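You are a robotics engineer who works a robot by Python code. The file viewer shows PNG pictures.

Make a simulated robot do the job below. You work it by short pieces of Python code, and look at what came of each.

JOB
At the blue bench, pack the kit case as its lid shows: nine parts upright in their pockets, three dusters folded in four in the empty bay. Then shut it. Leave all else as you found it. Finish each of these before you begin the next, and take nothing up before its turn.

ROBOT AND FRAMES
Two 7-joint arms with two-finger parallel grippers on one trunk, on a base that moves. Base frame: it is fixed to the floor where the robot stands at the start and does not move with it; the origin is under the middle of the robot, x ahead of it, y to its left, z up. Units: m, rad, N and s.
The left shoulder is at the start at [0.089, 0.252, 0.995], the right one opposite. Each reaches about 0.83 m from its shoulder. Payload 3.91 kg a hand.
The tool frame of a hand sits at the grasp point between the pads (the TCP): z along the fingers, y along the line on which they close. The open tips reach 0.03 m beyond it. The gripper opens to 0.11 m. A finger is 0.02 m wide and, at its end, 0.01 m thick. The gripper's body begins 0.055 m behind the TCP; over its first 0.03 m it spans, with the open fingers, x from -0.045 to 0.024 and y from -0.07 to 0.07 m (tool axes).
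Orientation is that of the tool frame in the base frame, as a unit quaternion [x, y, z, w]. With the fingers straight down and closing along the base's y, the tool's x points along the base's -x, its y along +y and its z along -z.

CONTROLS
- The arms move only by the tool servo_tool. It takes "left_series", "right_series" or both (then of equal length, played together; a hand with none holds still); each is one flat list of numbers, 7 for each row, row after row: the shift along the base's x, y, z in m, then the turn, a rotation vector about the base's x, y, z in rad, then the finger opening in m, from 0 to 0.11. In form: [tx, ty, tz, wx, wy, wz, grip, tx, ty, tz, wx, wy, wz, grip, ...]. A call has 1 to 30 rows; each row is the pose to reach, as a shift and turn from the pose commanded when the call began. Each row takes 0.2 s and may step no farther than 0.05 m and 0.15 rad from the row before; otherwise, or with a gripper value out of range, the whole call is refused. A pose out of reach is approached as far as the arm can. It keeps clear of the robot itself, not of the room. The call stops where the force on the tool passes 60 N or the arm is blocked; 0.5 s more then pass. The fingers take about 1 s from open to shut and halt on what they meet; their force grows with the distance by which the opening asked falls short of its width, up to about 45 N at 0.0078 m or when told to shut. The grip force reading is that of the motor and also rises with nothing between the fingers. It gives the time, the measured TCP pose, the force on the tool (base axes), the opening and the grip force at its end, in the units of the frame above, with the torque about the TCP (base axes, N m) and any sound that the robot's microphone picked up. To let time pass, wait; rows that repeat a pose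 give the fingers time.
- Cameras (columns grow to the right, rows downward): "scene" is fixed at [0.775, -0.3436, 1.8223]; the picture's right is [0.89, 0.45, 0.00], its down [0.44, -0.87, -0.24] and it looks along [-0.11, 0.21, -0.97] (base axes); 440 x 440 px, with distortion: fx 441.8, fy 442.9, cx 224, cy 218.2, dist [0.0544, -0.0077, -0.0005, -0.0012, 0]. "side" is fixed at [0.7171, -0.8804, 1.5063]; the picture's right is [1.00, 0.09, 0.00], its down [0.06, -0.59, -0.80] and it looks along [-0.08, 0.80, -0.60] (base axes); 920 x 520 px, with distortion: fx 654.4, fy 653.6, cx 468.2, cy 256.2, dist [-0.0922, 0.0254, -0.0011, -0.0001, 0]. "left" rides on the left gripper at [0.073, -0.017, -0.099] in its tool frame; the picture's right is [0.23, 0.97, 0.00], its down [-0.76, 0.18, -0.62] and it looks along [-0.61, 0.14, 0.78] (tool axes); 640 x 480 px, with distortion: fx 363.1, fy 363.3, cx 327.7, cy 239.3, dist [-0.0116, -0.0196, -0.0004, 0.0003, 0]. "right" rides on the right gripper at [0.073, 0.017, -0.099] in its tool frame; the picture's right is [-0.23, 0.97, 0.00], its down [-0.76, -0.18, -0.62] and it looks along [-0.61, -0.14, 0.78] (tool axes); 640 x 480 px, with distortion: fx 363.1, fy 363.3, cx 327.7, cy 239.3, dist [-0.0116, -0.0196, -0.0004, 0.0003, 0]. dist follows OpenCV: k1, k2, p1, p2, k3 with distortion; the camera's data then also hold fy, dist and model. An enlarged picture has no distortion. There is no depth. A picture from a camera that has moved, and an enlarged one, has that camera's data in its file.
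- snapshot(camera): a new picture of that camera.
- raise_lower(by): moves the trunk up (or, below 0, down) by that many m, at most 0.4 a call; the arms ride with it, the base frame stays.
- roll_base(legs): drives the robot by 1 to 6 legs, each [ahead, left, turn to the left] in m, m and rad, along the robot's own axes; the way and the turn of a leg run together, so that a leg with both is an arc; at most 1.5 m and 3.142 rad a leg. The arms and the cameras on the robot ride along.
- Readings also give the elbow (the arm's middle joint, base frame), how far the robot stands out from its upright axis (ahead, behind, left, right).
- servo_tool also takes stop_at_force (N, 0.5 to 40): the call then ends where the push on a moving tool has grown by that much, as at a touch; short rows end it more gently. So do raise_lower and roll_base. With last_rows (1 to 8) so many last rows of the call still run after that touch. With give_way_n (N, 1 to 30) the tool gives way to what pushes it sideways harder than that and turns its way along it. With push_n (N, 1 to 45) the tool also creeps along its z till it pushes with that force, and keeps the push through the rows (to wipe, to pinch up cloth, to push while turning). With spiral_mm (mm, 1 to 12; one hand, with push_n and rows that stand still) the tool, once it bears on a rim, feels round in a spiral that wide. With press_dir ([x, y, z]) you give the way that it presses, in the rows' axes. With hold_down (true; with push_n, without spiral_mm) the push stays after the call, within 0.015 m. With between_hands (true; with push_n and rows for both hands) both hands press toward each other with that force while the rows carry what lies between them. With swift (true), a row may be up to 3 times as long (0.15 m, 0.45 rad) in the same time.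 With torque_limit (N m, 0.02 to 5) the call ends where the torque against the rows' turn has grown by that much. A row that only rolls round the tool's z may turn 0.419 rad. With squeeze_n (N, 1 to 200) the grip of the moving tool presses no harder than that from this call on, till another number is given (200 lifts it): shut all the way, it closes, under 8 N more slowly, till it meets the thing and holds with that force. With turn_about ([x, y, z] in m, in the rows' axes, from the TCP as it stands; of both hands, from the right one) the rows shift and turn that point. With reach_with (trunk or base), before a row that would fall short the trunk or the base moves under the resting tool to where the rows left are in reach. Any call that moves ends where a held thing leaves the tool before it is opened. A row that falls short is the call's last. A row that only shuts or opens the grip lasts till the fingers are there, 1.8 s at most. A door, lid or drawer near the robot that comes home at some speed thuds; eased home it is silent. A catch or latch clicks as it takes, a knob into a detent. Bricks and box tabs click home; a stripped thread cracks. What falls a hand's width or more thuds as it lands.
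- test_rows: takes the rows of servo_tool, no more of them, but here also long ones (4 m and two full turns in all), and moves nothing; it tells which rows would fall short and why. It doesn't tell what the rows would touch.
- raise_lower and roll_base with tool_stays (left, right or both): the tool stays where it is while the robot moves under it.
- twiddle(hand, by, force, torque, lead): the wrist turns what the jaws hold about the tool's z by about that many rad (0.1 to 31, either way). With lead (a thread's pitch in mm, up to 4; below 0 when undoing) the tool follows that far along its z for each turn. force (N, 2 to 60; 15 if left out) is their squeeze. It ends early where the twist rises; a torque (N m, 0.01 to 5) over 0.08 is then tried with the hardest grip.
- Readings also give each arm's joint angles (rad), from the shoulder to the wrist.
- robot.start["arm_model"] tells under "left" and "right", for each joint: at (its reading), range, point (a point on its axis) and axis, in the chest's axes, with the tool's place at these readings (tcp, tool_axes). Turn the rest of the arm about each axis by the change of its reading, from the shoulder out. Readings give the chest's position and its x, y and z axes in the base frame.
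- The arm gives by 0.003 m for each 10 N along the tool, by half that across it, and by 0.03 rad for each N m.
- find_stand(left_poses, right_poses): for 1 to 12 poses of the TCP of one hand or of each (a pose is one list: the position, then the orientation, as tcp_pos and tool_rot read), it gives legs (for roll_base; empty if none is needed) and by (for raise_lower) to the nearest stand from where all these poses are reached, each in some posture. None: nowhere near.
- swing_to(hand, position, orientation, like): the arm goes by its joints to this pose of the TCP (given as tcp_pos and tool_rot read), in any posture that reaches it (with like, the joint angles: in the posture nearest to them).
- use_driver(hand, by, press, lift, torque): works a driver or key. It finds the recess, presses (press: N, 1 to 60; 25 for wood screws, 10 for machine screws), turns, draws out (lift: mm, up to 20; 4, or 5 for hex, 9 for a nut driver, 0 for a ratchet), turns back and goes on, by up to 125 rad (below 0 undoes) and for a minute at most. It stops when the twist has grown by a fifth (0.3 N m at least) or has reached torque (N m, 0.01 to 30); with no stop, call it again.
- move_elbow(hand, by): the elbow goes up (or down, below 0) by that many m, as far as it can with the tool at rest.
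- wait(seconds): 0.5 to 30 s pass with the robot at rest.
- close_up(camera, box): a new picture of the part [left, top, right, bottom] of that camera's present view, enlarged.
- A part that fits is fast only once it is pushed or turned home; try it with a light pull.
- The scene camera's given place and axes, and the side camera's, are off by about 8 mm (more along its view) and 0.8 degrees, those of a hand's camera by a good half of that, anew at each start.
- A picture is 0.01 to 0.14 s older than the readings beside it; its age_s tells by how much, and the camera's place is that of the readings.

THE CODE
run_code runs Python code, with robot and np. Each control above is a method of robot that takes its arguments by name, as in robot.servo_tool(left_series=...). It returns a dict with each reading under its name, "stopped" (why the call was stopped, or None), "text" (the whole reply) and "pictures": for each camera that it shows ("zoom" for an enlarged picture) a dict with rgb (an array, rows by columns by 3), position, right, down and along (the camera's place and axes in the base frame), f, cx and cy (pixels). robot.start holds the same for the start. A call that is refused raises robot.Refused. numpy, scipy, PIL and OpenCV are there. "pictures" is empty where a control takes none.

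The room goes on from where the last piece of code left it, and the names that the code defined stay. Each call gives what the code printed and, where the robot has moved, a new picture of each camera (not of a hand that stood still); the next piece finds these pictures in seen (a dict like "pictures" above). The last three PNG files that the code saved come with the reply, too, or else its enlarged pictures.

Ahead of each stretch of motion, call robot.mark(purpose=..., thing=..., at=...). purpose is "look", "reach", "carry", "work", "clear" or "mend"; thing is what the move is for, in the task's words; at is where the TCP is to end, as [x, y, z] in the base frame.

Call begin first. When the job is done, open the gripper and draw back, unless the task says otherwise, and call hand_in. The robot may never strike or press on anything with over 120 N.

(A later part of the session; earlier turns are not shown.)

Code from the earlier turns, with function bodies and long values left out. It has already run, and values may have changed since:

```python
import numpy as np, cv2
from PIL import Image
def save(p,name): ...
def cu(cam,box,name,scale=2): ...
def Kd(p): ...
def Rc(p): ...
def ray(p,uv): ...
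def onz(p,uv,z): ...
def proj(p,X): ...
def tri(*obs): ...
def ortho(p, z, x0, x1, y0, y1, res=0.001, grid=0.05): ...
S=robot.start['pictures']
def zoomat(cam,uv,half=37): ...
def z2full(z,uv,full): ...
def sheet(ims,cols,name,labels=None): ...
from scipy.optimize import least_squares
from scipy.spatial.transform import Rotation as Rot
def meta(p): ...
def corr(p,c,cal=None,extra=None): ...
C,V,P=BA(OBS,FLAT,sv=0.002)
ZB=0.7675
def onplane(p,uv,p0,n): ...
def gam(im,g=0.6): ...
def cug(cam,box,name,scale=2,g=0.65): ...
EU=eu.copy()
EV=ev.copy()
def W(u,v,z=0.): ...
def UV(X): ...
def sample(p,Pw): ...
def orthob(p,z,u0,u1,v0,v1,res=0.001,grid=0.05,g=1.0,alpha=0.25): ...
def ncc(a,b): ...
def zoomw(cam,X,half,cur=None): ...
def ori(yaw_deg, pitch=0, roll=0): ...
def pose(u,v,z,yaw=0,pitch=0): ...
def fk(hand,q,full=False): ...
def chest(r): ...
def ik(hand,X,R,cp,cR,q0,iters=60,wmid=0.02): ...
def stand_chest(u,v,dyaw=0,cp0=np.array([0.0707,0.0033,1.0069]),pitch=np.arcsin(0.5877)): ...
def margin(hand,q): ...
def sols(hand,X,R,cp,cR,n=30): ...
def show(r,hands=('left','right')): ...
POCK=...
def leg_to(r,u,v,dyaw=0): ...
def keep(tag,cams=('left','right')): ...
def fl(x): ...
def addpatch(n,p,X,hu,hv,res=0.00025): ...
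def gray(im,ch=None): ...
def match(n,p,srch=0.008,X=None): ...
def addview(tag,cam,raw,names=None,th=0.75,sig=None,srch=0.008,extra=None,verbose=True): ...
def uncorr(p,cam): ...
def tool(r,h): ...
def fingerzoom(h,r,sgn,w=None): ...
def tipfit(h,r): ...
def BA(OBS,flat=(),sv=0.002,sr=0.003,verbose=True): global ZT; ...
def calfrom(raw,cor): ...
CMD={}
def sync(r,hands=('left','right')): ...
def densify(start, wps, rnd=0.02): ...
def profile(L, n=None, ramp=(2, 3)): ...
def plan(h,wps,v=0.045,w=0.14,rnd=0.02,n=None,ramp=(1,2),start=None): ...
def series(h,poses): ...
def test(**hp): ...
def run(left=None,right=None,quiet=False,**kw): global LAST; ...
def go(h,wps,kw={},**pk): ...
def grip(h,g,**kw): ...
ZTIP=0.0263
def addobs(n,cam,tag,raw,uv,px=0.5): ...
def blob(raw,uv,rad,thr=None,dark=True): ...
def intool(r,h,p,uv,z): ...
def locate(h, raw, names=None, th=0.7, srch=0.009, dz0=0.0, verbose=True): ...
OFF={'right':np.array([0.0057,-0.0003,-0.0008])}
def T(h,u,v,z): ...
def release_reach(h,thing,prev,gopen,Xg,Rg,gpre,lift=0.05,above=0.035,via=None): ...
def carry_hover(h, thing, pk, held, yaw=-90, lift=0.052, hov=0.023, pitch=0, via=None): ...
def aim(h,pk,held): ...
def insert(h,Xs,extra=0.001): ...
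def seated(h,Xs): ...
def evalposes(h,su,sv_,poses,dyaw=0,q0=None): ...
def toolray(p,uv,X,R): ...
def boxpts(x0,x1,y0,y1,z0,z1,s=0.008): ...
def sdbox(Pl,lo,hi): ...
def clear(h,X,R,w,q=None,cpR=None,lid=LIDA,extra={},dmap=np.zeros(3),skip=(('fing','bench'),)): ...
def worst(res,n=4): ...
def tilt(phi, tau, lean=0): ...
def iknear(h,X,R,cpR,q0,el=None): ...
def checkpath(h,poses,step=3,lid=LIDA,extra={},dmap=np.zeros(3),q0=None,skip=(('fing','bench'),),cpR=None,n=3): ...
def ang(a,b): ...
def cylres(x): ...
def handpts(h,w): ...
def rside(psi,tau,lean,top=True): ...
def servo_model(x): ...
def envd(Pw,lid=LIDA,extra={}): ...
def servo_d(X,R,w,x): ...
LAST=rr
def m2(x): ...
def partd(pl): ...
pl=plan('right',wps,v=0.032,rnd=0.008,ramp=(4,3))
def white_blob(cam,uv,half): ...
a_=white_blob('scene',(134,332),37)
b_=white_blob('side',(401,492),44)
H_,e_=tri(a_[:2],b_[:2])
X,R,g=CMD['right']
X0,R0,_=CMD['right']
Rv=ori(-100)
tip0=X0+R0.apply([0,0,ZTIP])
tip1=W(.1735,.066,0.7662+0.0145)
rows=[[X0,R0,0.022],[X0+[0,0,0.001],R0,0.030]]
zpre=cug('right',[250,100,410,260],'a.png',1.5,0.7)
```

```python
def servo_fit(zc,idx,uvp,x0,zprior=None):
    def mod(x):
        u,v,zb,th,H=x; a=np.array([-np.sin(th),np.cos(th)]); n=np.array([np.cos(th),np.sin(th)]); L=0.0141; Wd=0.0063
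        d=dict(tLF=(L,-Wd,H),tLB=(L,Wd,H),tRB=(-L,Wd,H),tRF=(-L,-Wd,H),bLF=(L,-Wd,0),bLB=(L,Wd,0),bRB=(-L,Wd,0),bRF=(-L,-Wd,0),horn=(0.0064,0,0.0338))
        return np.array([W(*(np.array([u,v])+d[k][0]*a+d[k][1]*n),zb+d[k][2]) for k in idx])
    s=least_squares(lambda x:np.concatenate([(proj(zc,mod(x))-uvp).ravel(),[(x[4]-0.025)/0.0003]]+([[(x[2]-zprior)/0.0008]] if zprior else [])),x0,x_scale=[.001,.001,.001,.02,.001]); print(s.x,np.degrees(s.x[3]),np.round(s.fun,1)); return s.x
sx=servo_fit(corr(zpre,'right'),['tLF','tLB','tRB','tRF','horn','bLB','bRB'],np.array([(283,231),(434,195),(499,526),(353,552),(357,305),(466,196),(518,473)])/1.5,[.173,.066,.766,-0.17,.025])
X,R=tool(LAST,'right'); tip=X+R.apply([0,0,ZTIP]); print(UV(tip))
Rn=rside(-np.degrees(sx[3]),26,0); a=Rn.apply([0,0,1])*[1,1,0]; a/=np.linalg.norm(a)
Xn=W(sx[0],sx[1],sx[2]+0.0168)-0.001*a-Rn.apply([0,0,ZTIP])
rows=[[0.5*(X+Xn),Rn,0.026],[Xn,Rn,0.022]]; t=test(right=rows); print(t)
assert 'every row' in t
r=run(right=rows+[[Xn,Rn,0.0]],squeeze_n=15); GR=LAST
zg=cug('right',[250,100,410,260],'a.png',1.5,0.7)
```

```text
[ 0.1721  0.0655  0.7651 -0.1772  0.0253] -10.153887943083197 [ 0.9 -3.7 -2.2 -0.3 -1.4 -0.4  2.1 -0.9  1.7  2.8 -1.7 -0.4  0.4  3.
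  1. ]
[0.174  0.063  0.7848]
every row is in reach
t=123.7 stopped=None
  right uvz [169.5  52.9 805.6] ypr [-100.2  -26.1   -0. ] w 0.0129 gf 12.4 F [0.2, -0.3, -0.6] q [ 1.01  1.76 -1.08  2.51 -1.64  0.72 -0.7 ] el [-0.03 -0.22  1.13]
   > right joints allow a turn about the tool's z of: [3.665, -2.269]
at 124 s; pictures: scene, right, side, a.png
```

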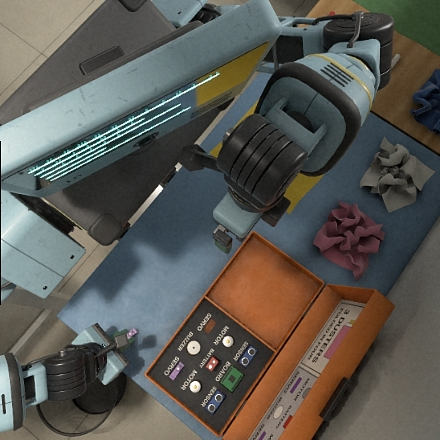

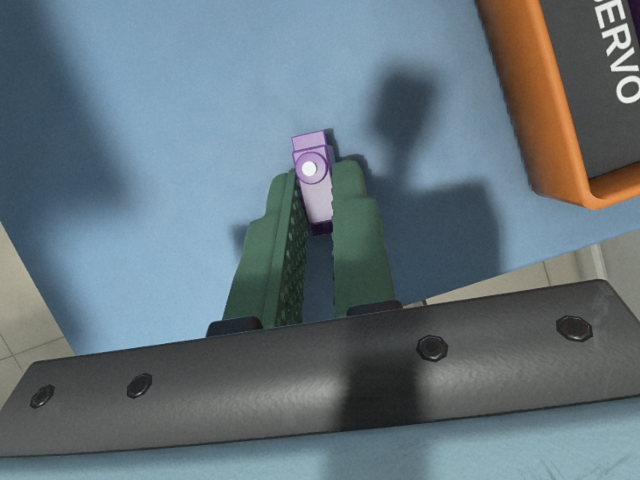

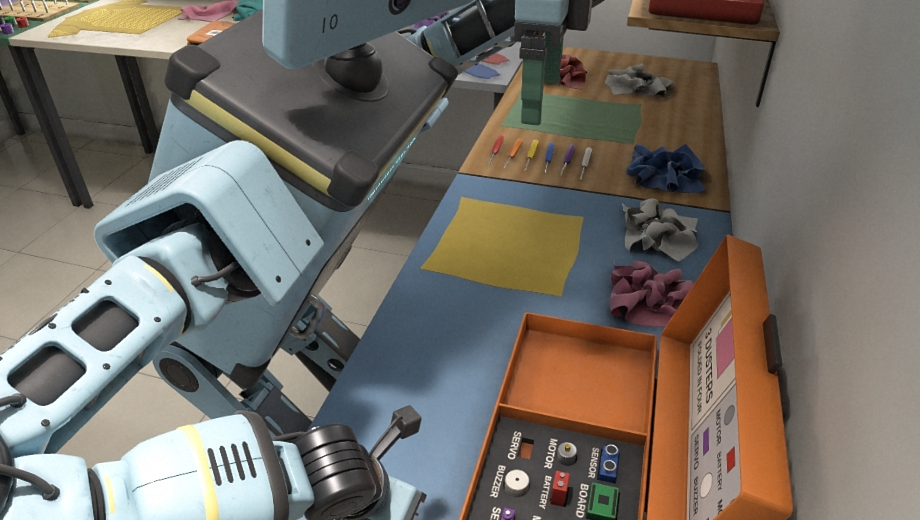

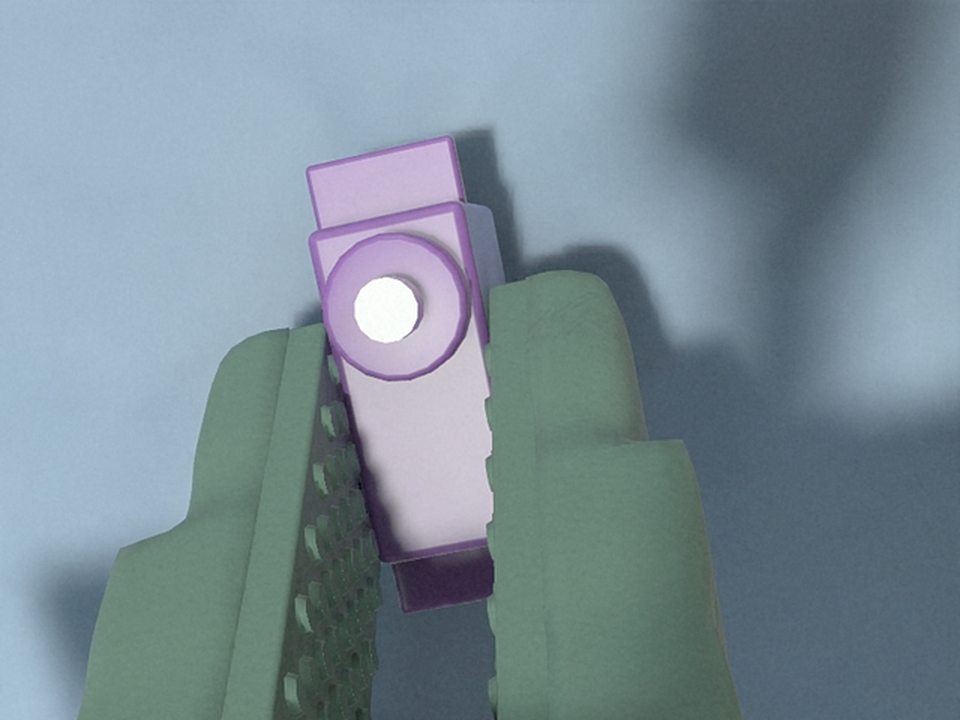

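```python
sx=servo_fit(corr(zg,'right'),['tLF','tLB','tRF','horn','bLB'],np.array([(309,235),(463,200),(382,563),(386,310),(493,203)])/1.5,sx,zprior=0.7651)
X,R=tool(GR,'right'); held=R.inv().apply(W(*sx[:3])-X); print(held)
X0,R0,_=CMD['right']; Rg=rside(0,26,0)
OFF['right']=np.array([0.005,-0.003,-0.002])
Xs=T('right',*POCK['VL'],ZB+0.004)-Rg.apply(held)
robot.mark(purpose='carry',thing='servo',at=fl(Xs))
wps=[(X0+[0,0,0.008]+0.004*EU,R0,0),(X0+[0,0,0.056]+0.045*EU,R0,0),(np.array([Xs[0],Xs[1],X0[2]+0.056]),Rg,0),(Xs+[0,0,0.021],Rg,0)]
pl=plan('right',wps,v=0.036,rnd=0.008,ramp=(3,3)); t=test(right=pl); print(t); print(partd(pl))
assert 'every row' in t
r=run(right=pl)
Xs,raw,ex=aim('right','VL',held)
zh=cug('right',[250,90,410,260],'a.png',1.5,0.7)
```

```text
[ 0.1722  0.0654  0.7656 -0.1841  0.0251] -10.545872608384315 [ 1.4 -3.  -1.6 -0.8  0.3 -0.1  1.5  2.6 -1.9  1.3  0.3  0.7]
[-0.0061  0.0005  0.0415]
every row is in reach
[68, 56, 37, 23, 17, 17, 27, 32, 26, 26]
t=126.2 stopped=None
  right uvz [302.9 180.5 830. ] ypr [-90.2 -26.1  -0.4] w 0.0129 gf 12.6 F [-0.2, -0.3, -0.3] q [ 1.33  0.98 -0.96  2.2  -1.71  1.35 -0.52] el [ 0.13 -0.15  0.96]
   > right joints allow a turn about the tool's z of: [3.491, -2.443]
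locate 6 rms px 0.09 map-told uvz [-6.2  1.   2.3] rot [-0.8  0.1  1.7]
['tSLa', 'tSLb', 'tBa', 'tMLa', 'tMLb', 'tBATa'] part base (map) [297.  194.2 792.4] to go [  1.8   1.8 -20.9]
at 126 s; pictures: scene, right, side, a.png
```

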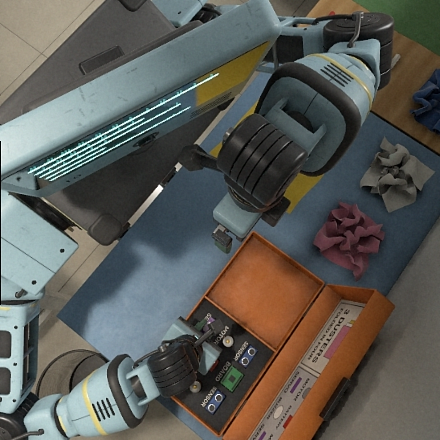

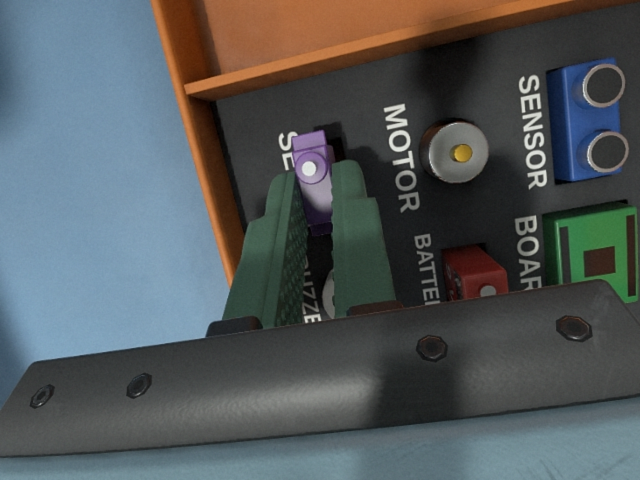

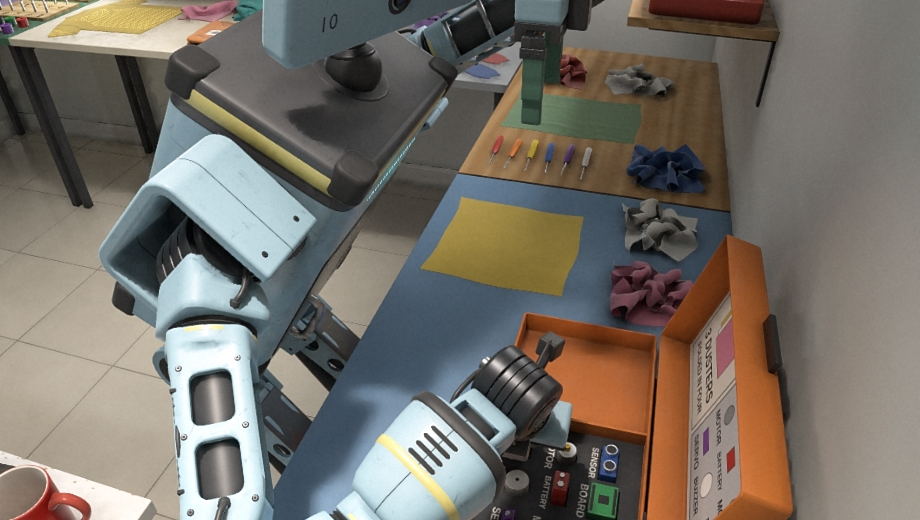

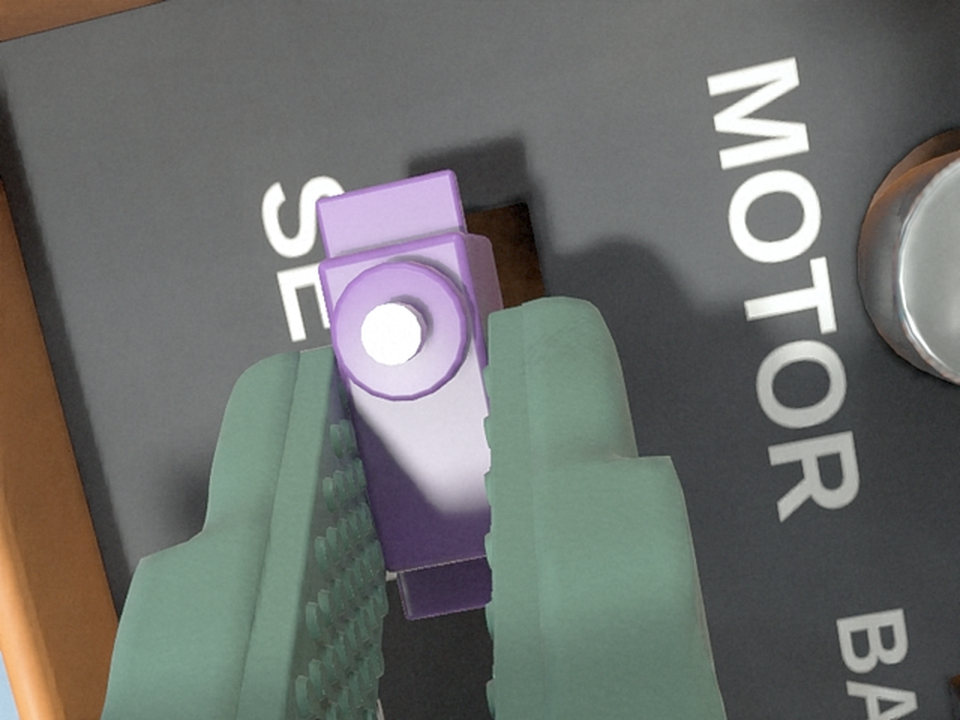

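```python
r=insert('right',Xs,0.0005); print(seated('right',Xs))
zh=cug('right',[250,90,410,260],'a.png',1.5,0.7)
zy=corr(robot.close_up(camera='side',box=[400,180,620,304])['pictures']['zoom'],'side')
Image.fromarray(orthob(zy,ZB+0.001,0,.34,.49,.84,0.0005,0.02)).save('b.png')
print({n:np.round(UV(P[n])*1000,1) for n in('y0','y1','y2','y3')})
```

```text
t=128.1 stopped=stopped in row 6 (right hand): the force on the tool changed by as much as was asked; the commanded pose now lies on the row's line, as far along as the tool got
  right uvz [304.8 181.8 811.3] ypr [-90.3 -26.   -0.4] w 0.0129 gf 12.9 F [-0.1, -0.4, 0.2] q [ 1.29  0.97 -0.98  2.17 -1.74  1.32 -0.55] el [ 0.13 -0.15  0.95]
   > right joints allow a turn about the tool's z of: [3.665, -2.443] | stopped in row 6 (right hand): the force on the tool changed by as much as was asked; the commanded pose now lies on the row's line, as far along as the tool got
above seat mm 2.2
False
{'y0': array([ 32.9, 537.8, 768.9]), 'y1': array([ 36.5, 794.3, 767.9]), 'y2': array([295.7, 787.5, 767.4]), 'y3': array([292.5, 531. , 767.3])}
at 128 s; pictures: scene, right, side, a.png, b.png
```

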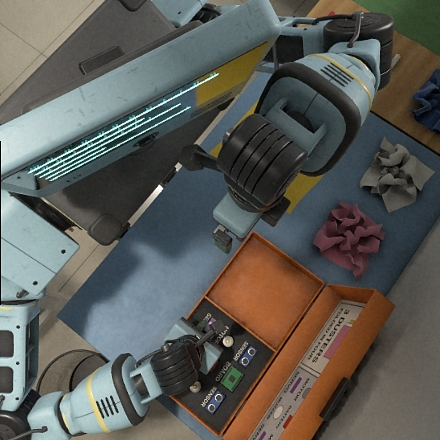

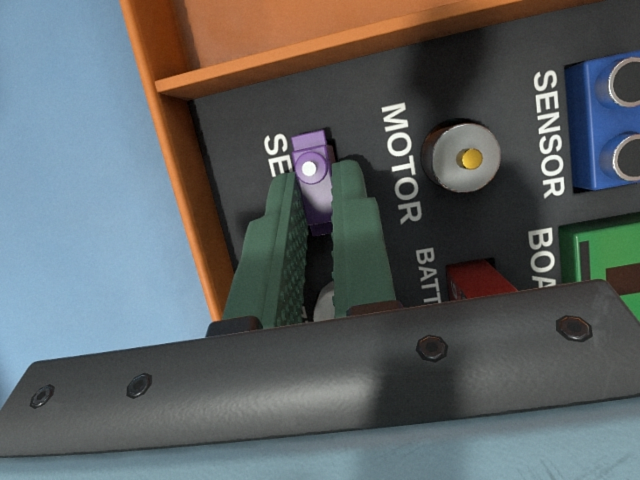

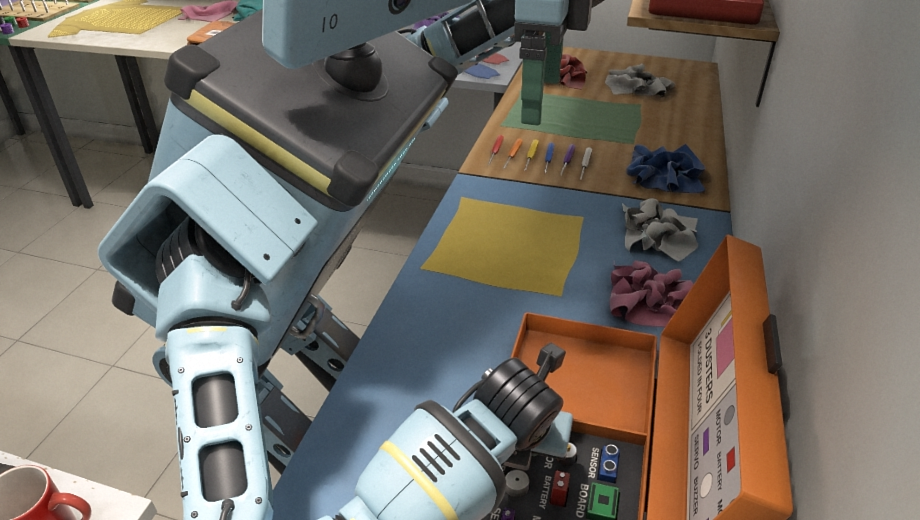

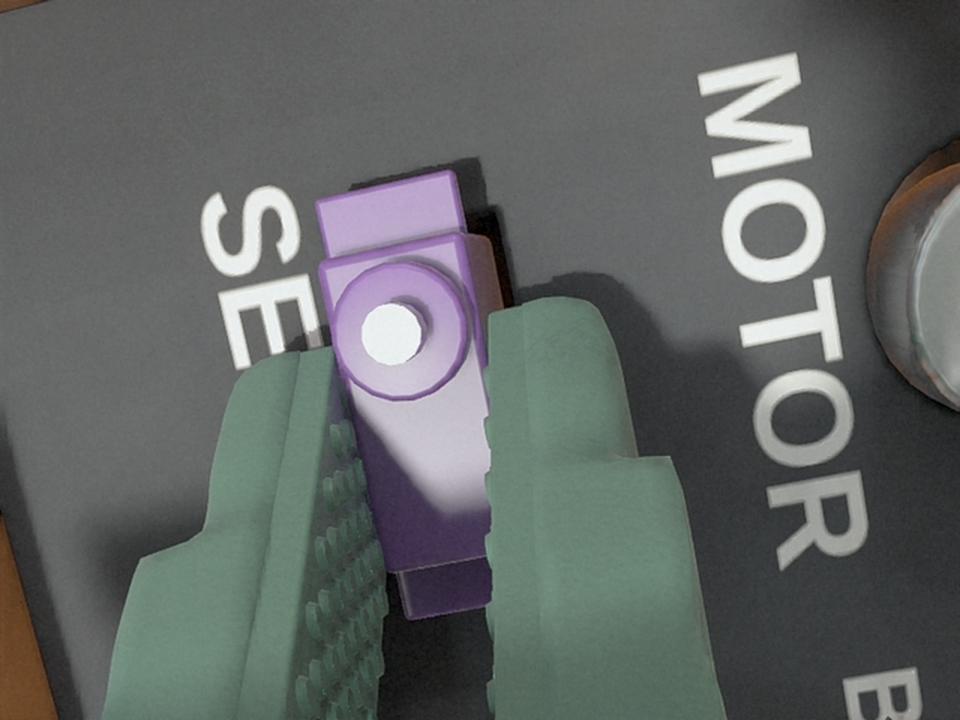

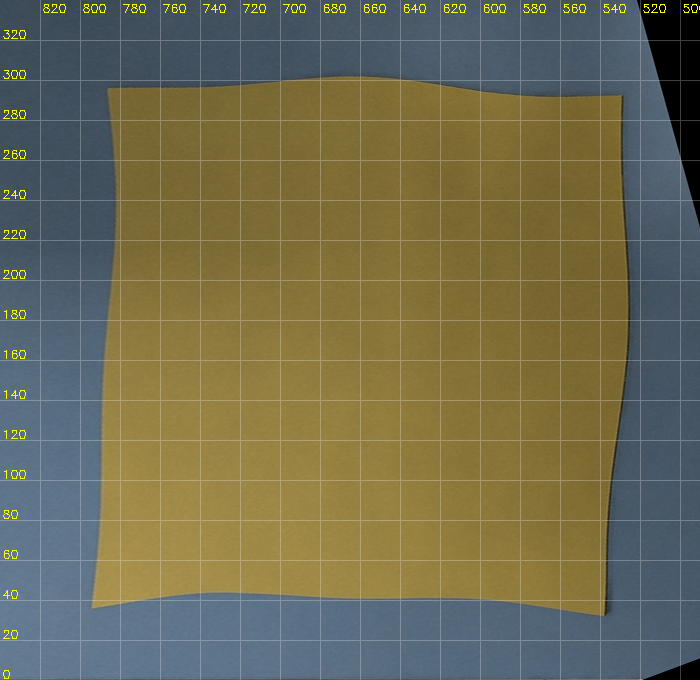

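```python
X0,R0,_=CMD['right']
robot.mark(purpose='clear',thing='servo',at=fl(X0+[0,0,0.07]))
run(right=[[X0+[0,0,0.0005],R0,0.024],[X0+[0,0,0.0005],R0,0.024],[X0+[0,0,0.001],R0,0.024]],quiet=True)
pl=plan('right',[(X0+[0,0,0.04]-0.008*EV,R0,0.024),(W(.335,.215,.885),ori(-90),0.040)],rnd=0.015,ramp=(2,2))
t=test(right=pl); print(t); assert 'every row' in t
r=run(right=pl)
robot.mark(purpose='reach',thing='yellow duster',at=fl(W(.165,.55,.795)))
leg=leg_to(LAST,-0.27,0.662); print(leg)
r=robot.roll_base(legs=[leg]); LAST=r; show(r); sync(r); print(UV(r['robot x, y, heading'][:2]+[0]),r['robot x, y, heading'])
zk=robot.close_up(camera='scene',box=[140,290,280,430])['pictures']['zoom']
Image.fromarray(orthob(corr(zk,'scene'),0.795,0.23,0.48,0.01,0.26,0.0003,0)).save('a.png')
cug('side',[450,405,655,520],'b.png',1.3,0.9);
```

```text
every row is in reach
t=131.2 stopped=None
  right uvz [334.3 214.6 885.4] ypr [-90.1   0.    0.4] w 0.0409 gf 0.0 F [-0.4, -0.5, -0.3] q [ 1.76  0.66 -1.22  2.08 -1.75  1.82 -0.22] el [ 0.24 -0.07  1.  ]
   > right joints allow a turn about the tool's z of: [3.142, -2.793]
[-0.168177336584098, 0.3001440700345589, 0.003098603259719862]
t=134.6 stopped=None
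  left uvz [  94.2  660.8 1223.7] ypr [-0.1  0.  -0.2] w 0.1099 gf 0.0 F [0.0, -0.4, 0.0] q [ 2.63  0.12 -1.17  1.51 -1.02  2.01 -1.52] el [0.08 0.93 1.27]
  right uvz [163.6 521.3 885.3] ypr [-90.   -0.1   0.4] w 0.0409 gf 0.1 F [-0.4, -0.1, -0.4] q [ 1.76  0.66 -1.22  2.08 -1.75  1.82 -0.22] el [0.07 0.24 1.  ]
[-0.2746  0.6671  0.    ] [0.2564, 0.2228, -0.183]
at 135 s; pictures: scene, right, left, side, a.png, b.png
```

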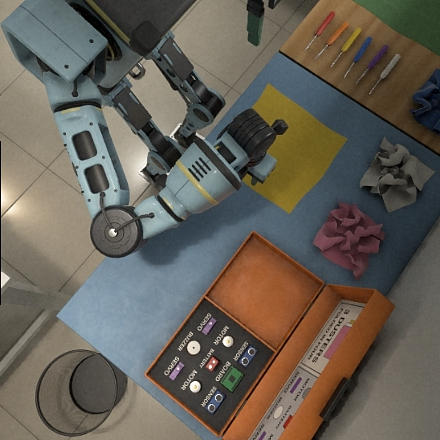

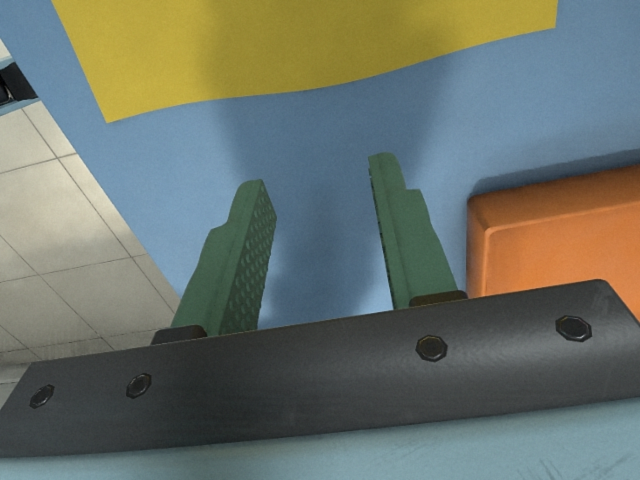

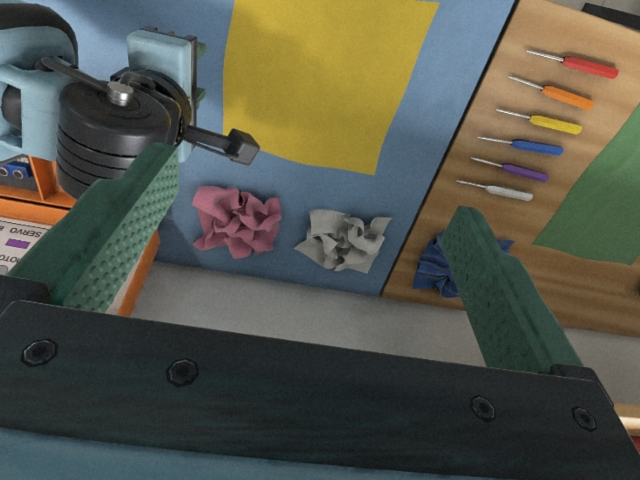

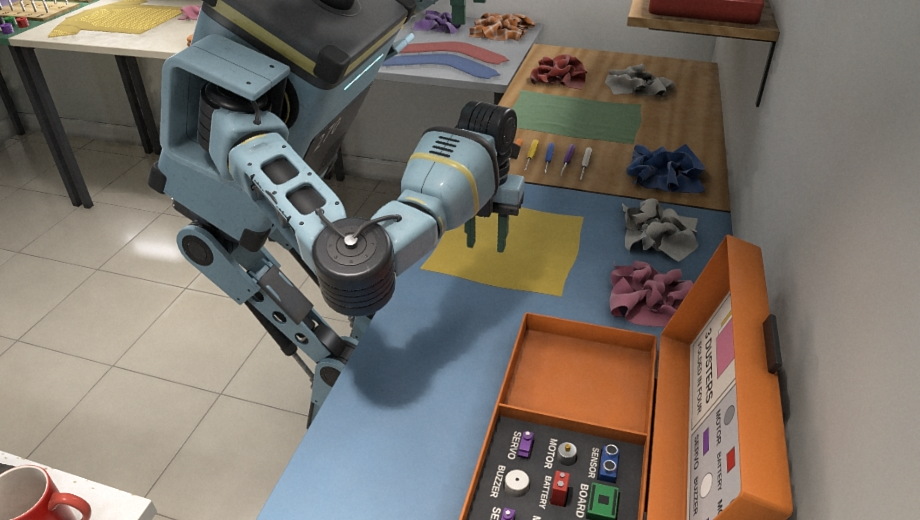

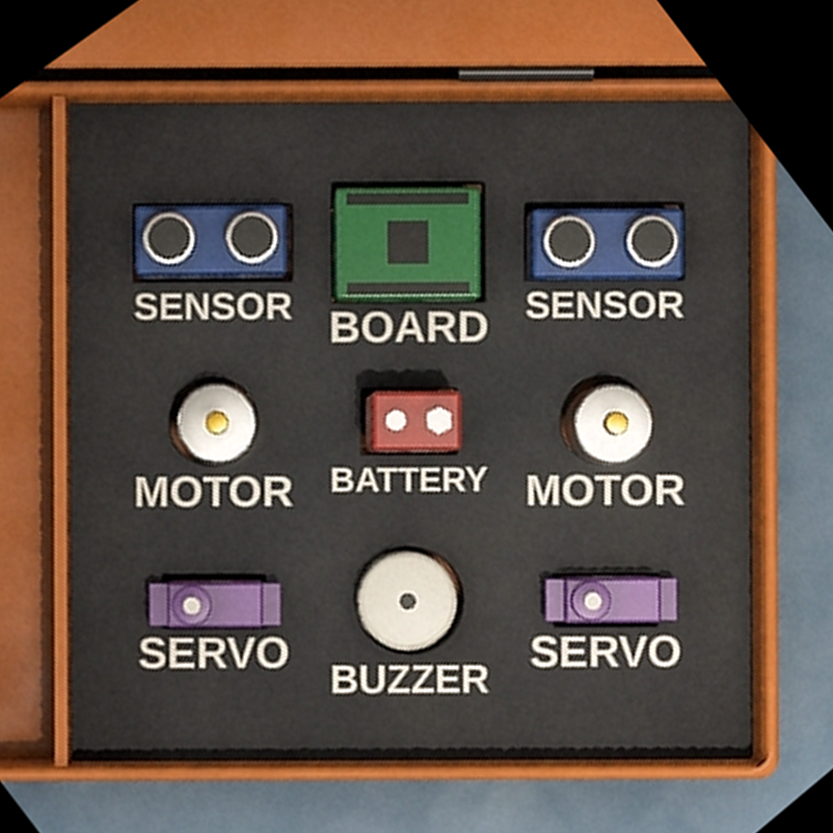

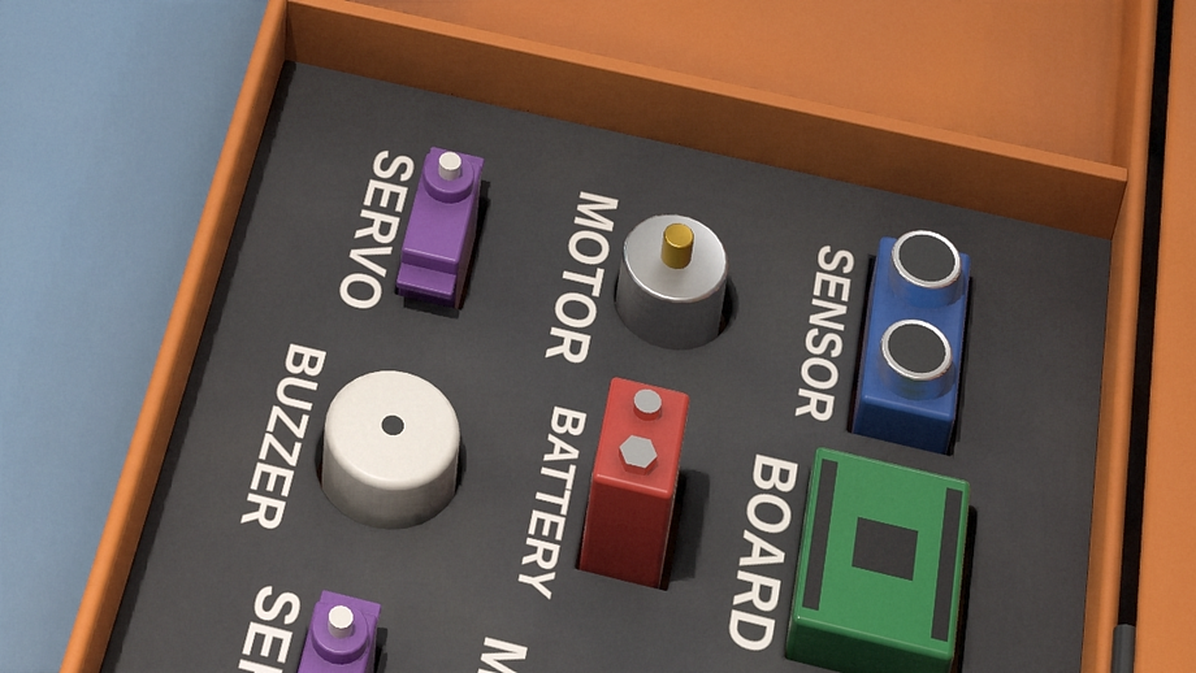

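```python
zs_=corr(robot.close_up(camera='side',box=[450,405,655,520])['pictures']['zoom'],'side'); zkc=corr(zk,'scene')
for nm,a,b,h0 in(('servoL',(449,162),(191,605),.0338),('motorL',(678,236),(216,423),.0362),('sensorL',(926,258),(168,238),.029),('buzzer',(393,425),(407,601),.0235),('battery',(647,402),(395,420),.0475),('board',(884,548),(407,242),.0216),('servoR',(340,617),(593,600),.0338)):
    uv=proj(zkc,W(0.48-b[1]*0.0003,0.26-b[0]*0.0003,0.795))[0]; X,e=tri((zs_,np.array(a)/1.3),(zkc,uv)); print(nm,np.round(UV(X)*1000,1),'base above bench %.1f'%((X[2]-h0-ZB)*1000))
rp=corr(robot.snapshot(camera='right')['pictures']['right'],'right'); lp=corr(robot.snapshot(camera='left')['pictures']['left'],'left')
print('right',UV(onz(rp,(107,123),ZB)),UV(onz(rp,(556,28),ZB)))
print('left',UV(onz(lp,(439,3),ZB)),UV(onz(lp,(375,175),ZB)))
HL=W(.166,.771,.87); HR=W(.166,.553,.87)
pL=plan('left',[(W(.15,.76,1.0),ori(75),0.05),(HL,ori(90),0.042)],rnd=0.04)
checkpath('left',pL,3); print(test(left=pL,right=[[HR,ori(-90),0.042]]))
```

```text
servoL [298.7 202.7 804.3] base above bench 3.0
motorL [353.  195.3 805.9] base above bench 2.2
sensorL [408.3 209.6 799.2] base above bench 2.7
buzzer [299.8 137.9 794.2] base above bench 3.2
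battery [353.5 142.7 817. ] base above bench 2.0
board [407.5 137.8 792.7] base above bench 3.6
servoR [300.2  83.3 805.3] base above bench 4.0
right [0.0334 0.5436 0.7675] [0.2945 0.5355 0.7675]
left [0.0374 0.7966 0.7675] [0.2954 0.792  0.7675]
0 [  98.  668. 1209.] e0.000 m0.03 el [0.09 0.94 1.26] [('elbow-shelf', 189), ('upper-shelf', 194), ('fore-shelf', 208)]
3 [ 115.  698. 1141.] e0.000 m0.17 el [0.09 0.99 1.23] [('elbow-shelf', 175), ('fore-shelf', 177), ('upper-shelf', 180)]
6 [ 132.  728. 1073.] e0.000 m0.29 el [0.09 1.03 1.21] [('fore-shelf', 156), ('elbow-shelf', 159), ('upper-shelf', 176)]
9 [ 149.  757. 1002.] e0.000 m0.41 el [0.09 1.06 1.18] [('fore-shelf', 136), ('elbow-shelf', 150), ('body-shelf', 160)]
12 [164. 770. 887.] e0.000 m0.50 el [0.1  1.07 1.12] [('fore-shelf', 123), ('elbow-shelf', 140), ('wrist-shelf', 149)]
13 [166. 771. 870.] e0.000 m0.51 el [0.1  1.07 1.11] [('fore-shelf', 124), ('elbow-shelf', 140), ('wrist-shelf', 150)]
every row is in reach
at 135 s; pictures: scene, side, 306_zoom.png
```

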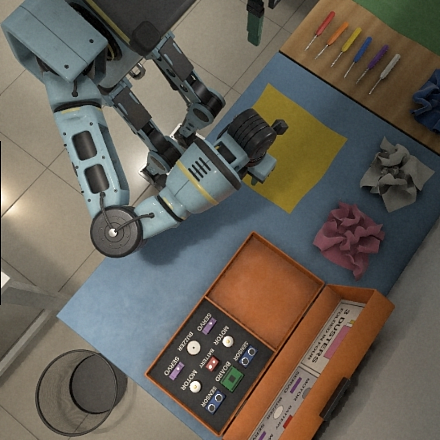

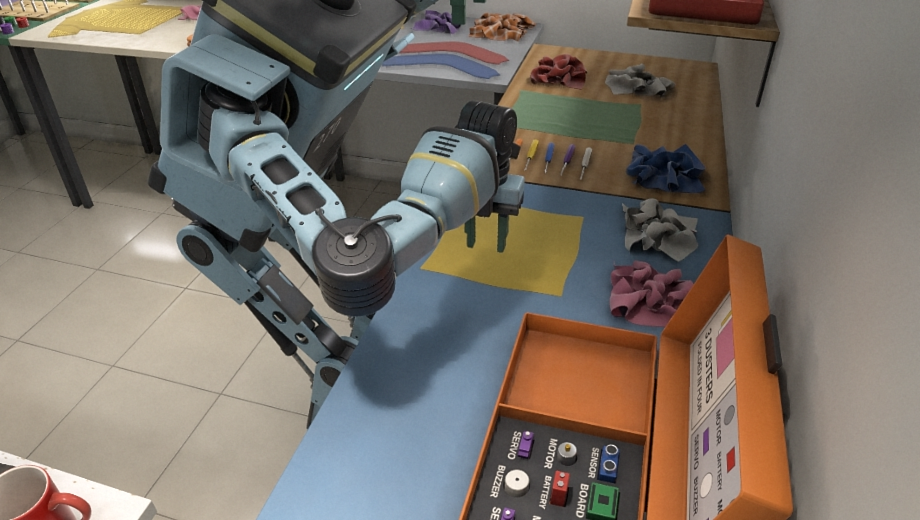

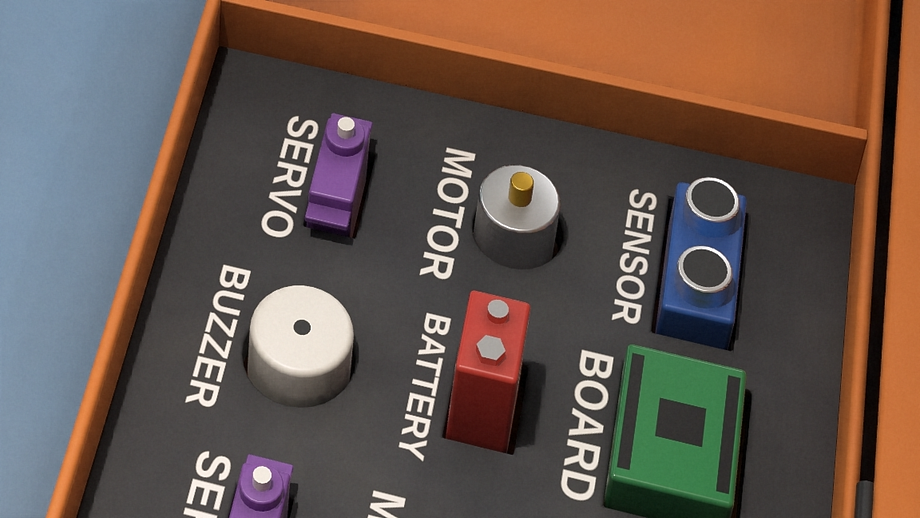

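```python
def both(wl,wr,**pk):
    n=max(len(plan('left',wl,**pk)),len(plan('right',wr,**pk)))
    return dict(left=plan('left',wl,n=n,**pk),right=plan('right',wr,n=n,**pk))
robot.mark(purpose='reach',thing='yellow duster',at=fl(W(.165,.662,.795)))
hp=both([(W(.15,.77,1.0),ori(75),0.05),(W(.166,.772,.865),ori(90),0.042)],[(W(.164,.552,.865),ori(-90),0.042)],rnd=0.04)
r=run(**hp)
```

```text
t=137.8 stopped=None
  left uvz [165.8 772.8 864.6] ypr [89.9 -0.1 -0.1] w 0.0420 gf 0.2 F [-0.1, -0.3, -0.1] q [ 2.24  0.54 -1.84  2.   -1.54  1.34 -0.12] el [0.1  1.07 1.12]
  right uvz [164.  553.2 864.8] ypr [-90.    0.3  -0.1] w 0.0409 gf 0.0 F [-0.4, -0.4, -0.1] q [ 1.78  0.57 -1.32  2.02 -1.78  1.76 -0.18] el [0.08 0.26 1.  ]
   > left joints allow a turn about the tool's z of: [2.793, -3.142] | right joints allow a turn about the tool's z of: [3.142, -2.793]
at 138 s; pictures: scene, right, left, side
```

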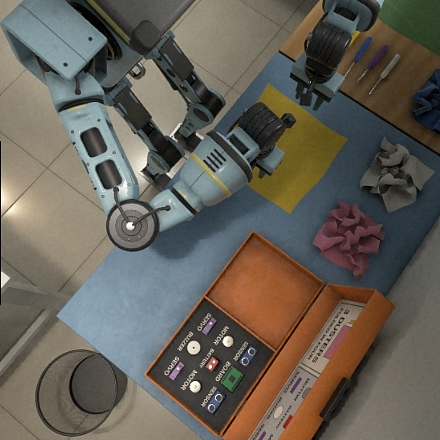

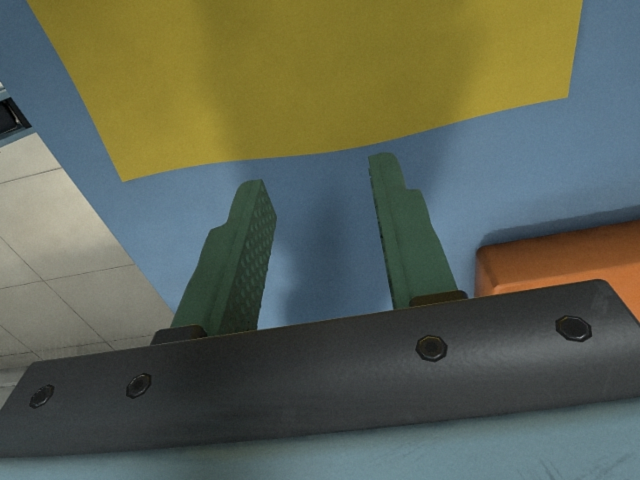

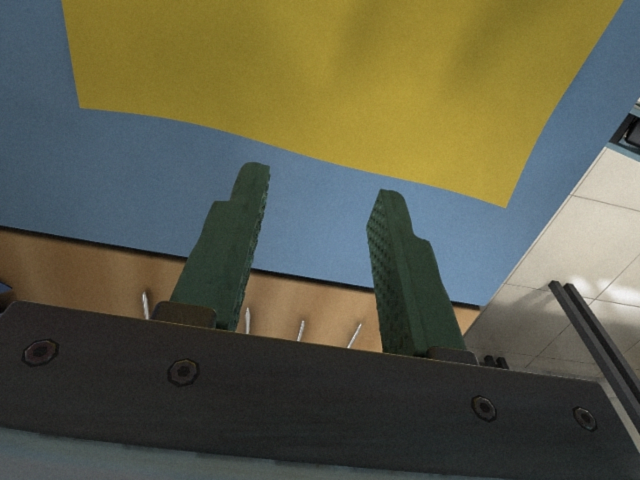

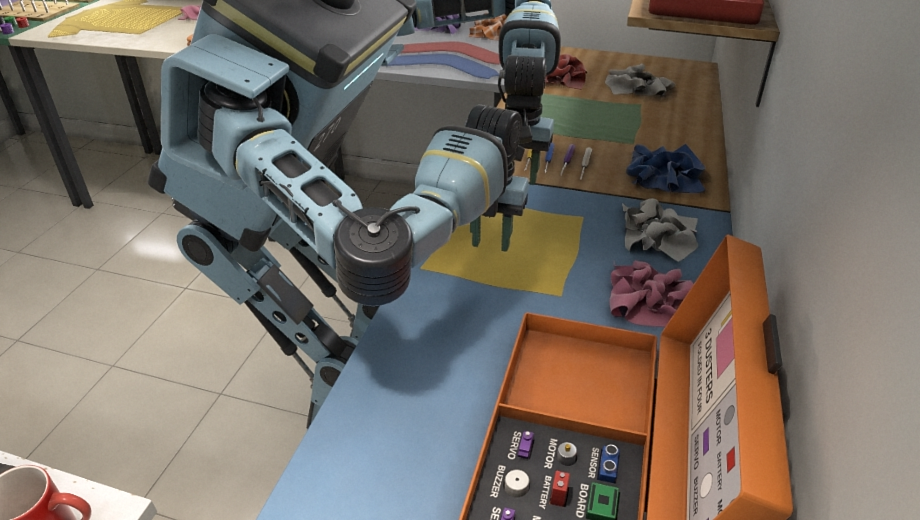

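```python
def snap(c): return corr(robot.snapshot(camera=c)['pictures'][c],c)
rp=snap('right'); lp=snap('left')
for nm,p,a,b,e in(('right',rp,(122,182),(568,97),(320,153)),('left',lp,(506,208),(80,107),(320,161))):
    for z in(0.764,0.767,0.770):
        A,B_=UV(onz(p,a,z)),UV(onz(p,b,z)); print(nm,z,A[:2],B_[:2],round(np.linalg.norm(A-B_),4),'mid',((A+B_)/2)[:2],'edge',UV(onz(p,e,z))[:2])
print(np.linalg.norm(P['y0']-P['y3']),np.linalg.norm(P['y1']-P['y2']))
```

```text
right 0.764 [0.0301 0.5422] [0.2956 0.5351] 0.2656 mid [0.1629 0.5386] edge [0.1572 0.5329]
right 0.767 [0.0324 0.5434] [0.294  0.5364] 0.2616 mid [0.1632 0.5399] edge [0.1576 0.5343]
right 0.77 [0.0348 0.5447] [0.2923 0.5378] 0.2576 mid [0.1635 0.5412] edge [0.1581 0.5357]
left 0.764 [0.0378 0.798 ] [0.2976 0.7901] 0.2599 mid [0.1677 0.794 ] edge [0.1633 0.7927]
left 0.767 [0.04   0.7964] [0.2958 0.7887] 0.256 mid [0.1679 0.7925] edge [0.1636 0.7912]
left 0.77 [0.0422 0.7949] [0.294  0.7873] 0.252 mid [0.1681 0.7911] edge [0.1639 0.7897]
0.2596806985498178 0.2592993382342125
at 138 s; pictures: none, as the robot has not moved
```

```python
hp=both([(W(.1685,.7725,0.7655+ZTIP+0.003),ori(90),0.042)],[(W(.1645,.5535,0.768+ZTIP+0.002),ori(-90),0.042)],v=0.03,ramp=(1,2))
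r=run(**hp)
robot.mark(purpose='work',thing='yellow duster',at=fl(W(.165,.662,.794)))
def pinch(hands,push=6,sq=40,steps=(1,0.75,0.5,0.25,0,0)):
    hp={h:[[CMD[h][0],CMD[h][1],CMD[h][2]*f] for f in steps] for h in hands}
    return run(**hp,push_n=push,squeeze_n=sq)
r=pinch(['left','right'])
cug('right',[220,90,420,260],'a.png',1.3,0.8); cug('left',[220,90,420,260],'b.png',1.3,0.8); cug('side',[400,170,620,304],'c.png',1.2,0.8);
```

```text
t=139.1 stopped=None
  left uvz [167.8 773.6 794.9] ypr [89.9 -0.1 -0.1] w 0.0420 gf 0.0 F [0.0, -0.1, 0.0] q [ 2.14  0.51 -1.94  1.95 -1.68  1.24 -0.11] el [0.11 1.06 1.09]
  right uvz [164.3 553.9 795.9] ypr [-90.1   0.3  -0.1] w 0.0409 gf 0.0 F [-0.4, -0.4, -0.1] q [ 1.68  0.57 -1.4   1.98 -1.92  1.66 -0.22] el [0.07 0.26 0.97]
   > left joints allow a turn about the tool's z of: [2.793, -3.142] | right joints allow a turn about the tool's z of: [3.316, -2.793]
t=142.0 stopped=None
  left uvz [167.4 772.9 790.5] ypr [90.1 -0.  -0.4] w 0.0000 gf 35.7 F [-1.4, -0.2, 6.3] q [ 2.13  0.5  -1.94  1.95 -1.69  1.23 -0.1 ] el [0.11 1.06 1.08]
  right uvz [164.2 554.4 793.8] ypr [-89.7  -0.    0.3] w 0.0021 gf 44.8 F [-0.6, -0.8, 6.0] q [ 1.68  0.58 -1.4   1.98 -1.93  1.65 -0.22] el [0.07 0.26 0.97]
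   > left joints allow a turn about the tool's z of: [2.793, -3.142] | right joints allow a turn about the tool's z of: [3.316, -2.793]
at 142 s; pictures: scene, right, left, side, a.png, b.png, c.png
```

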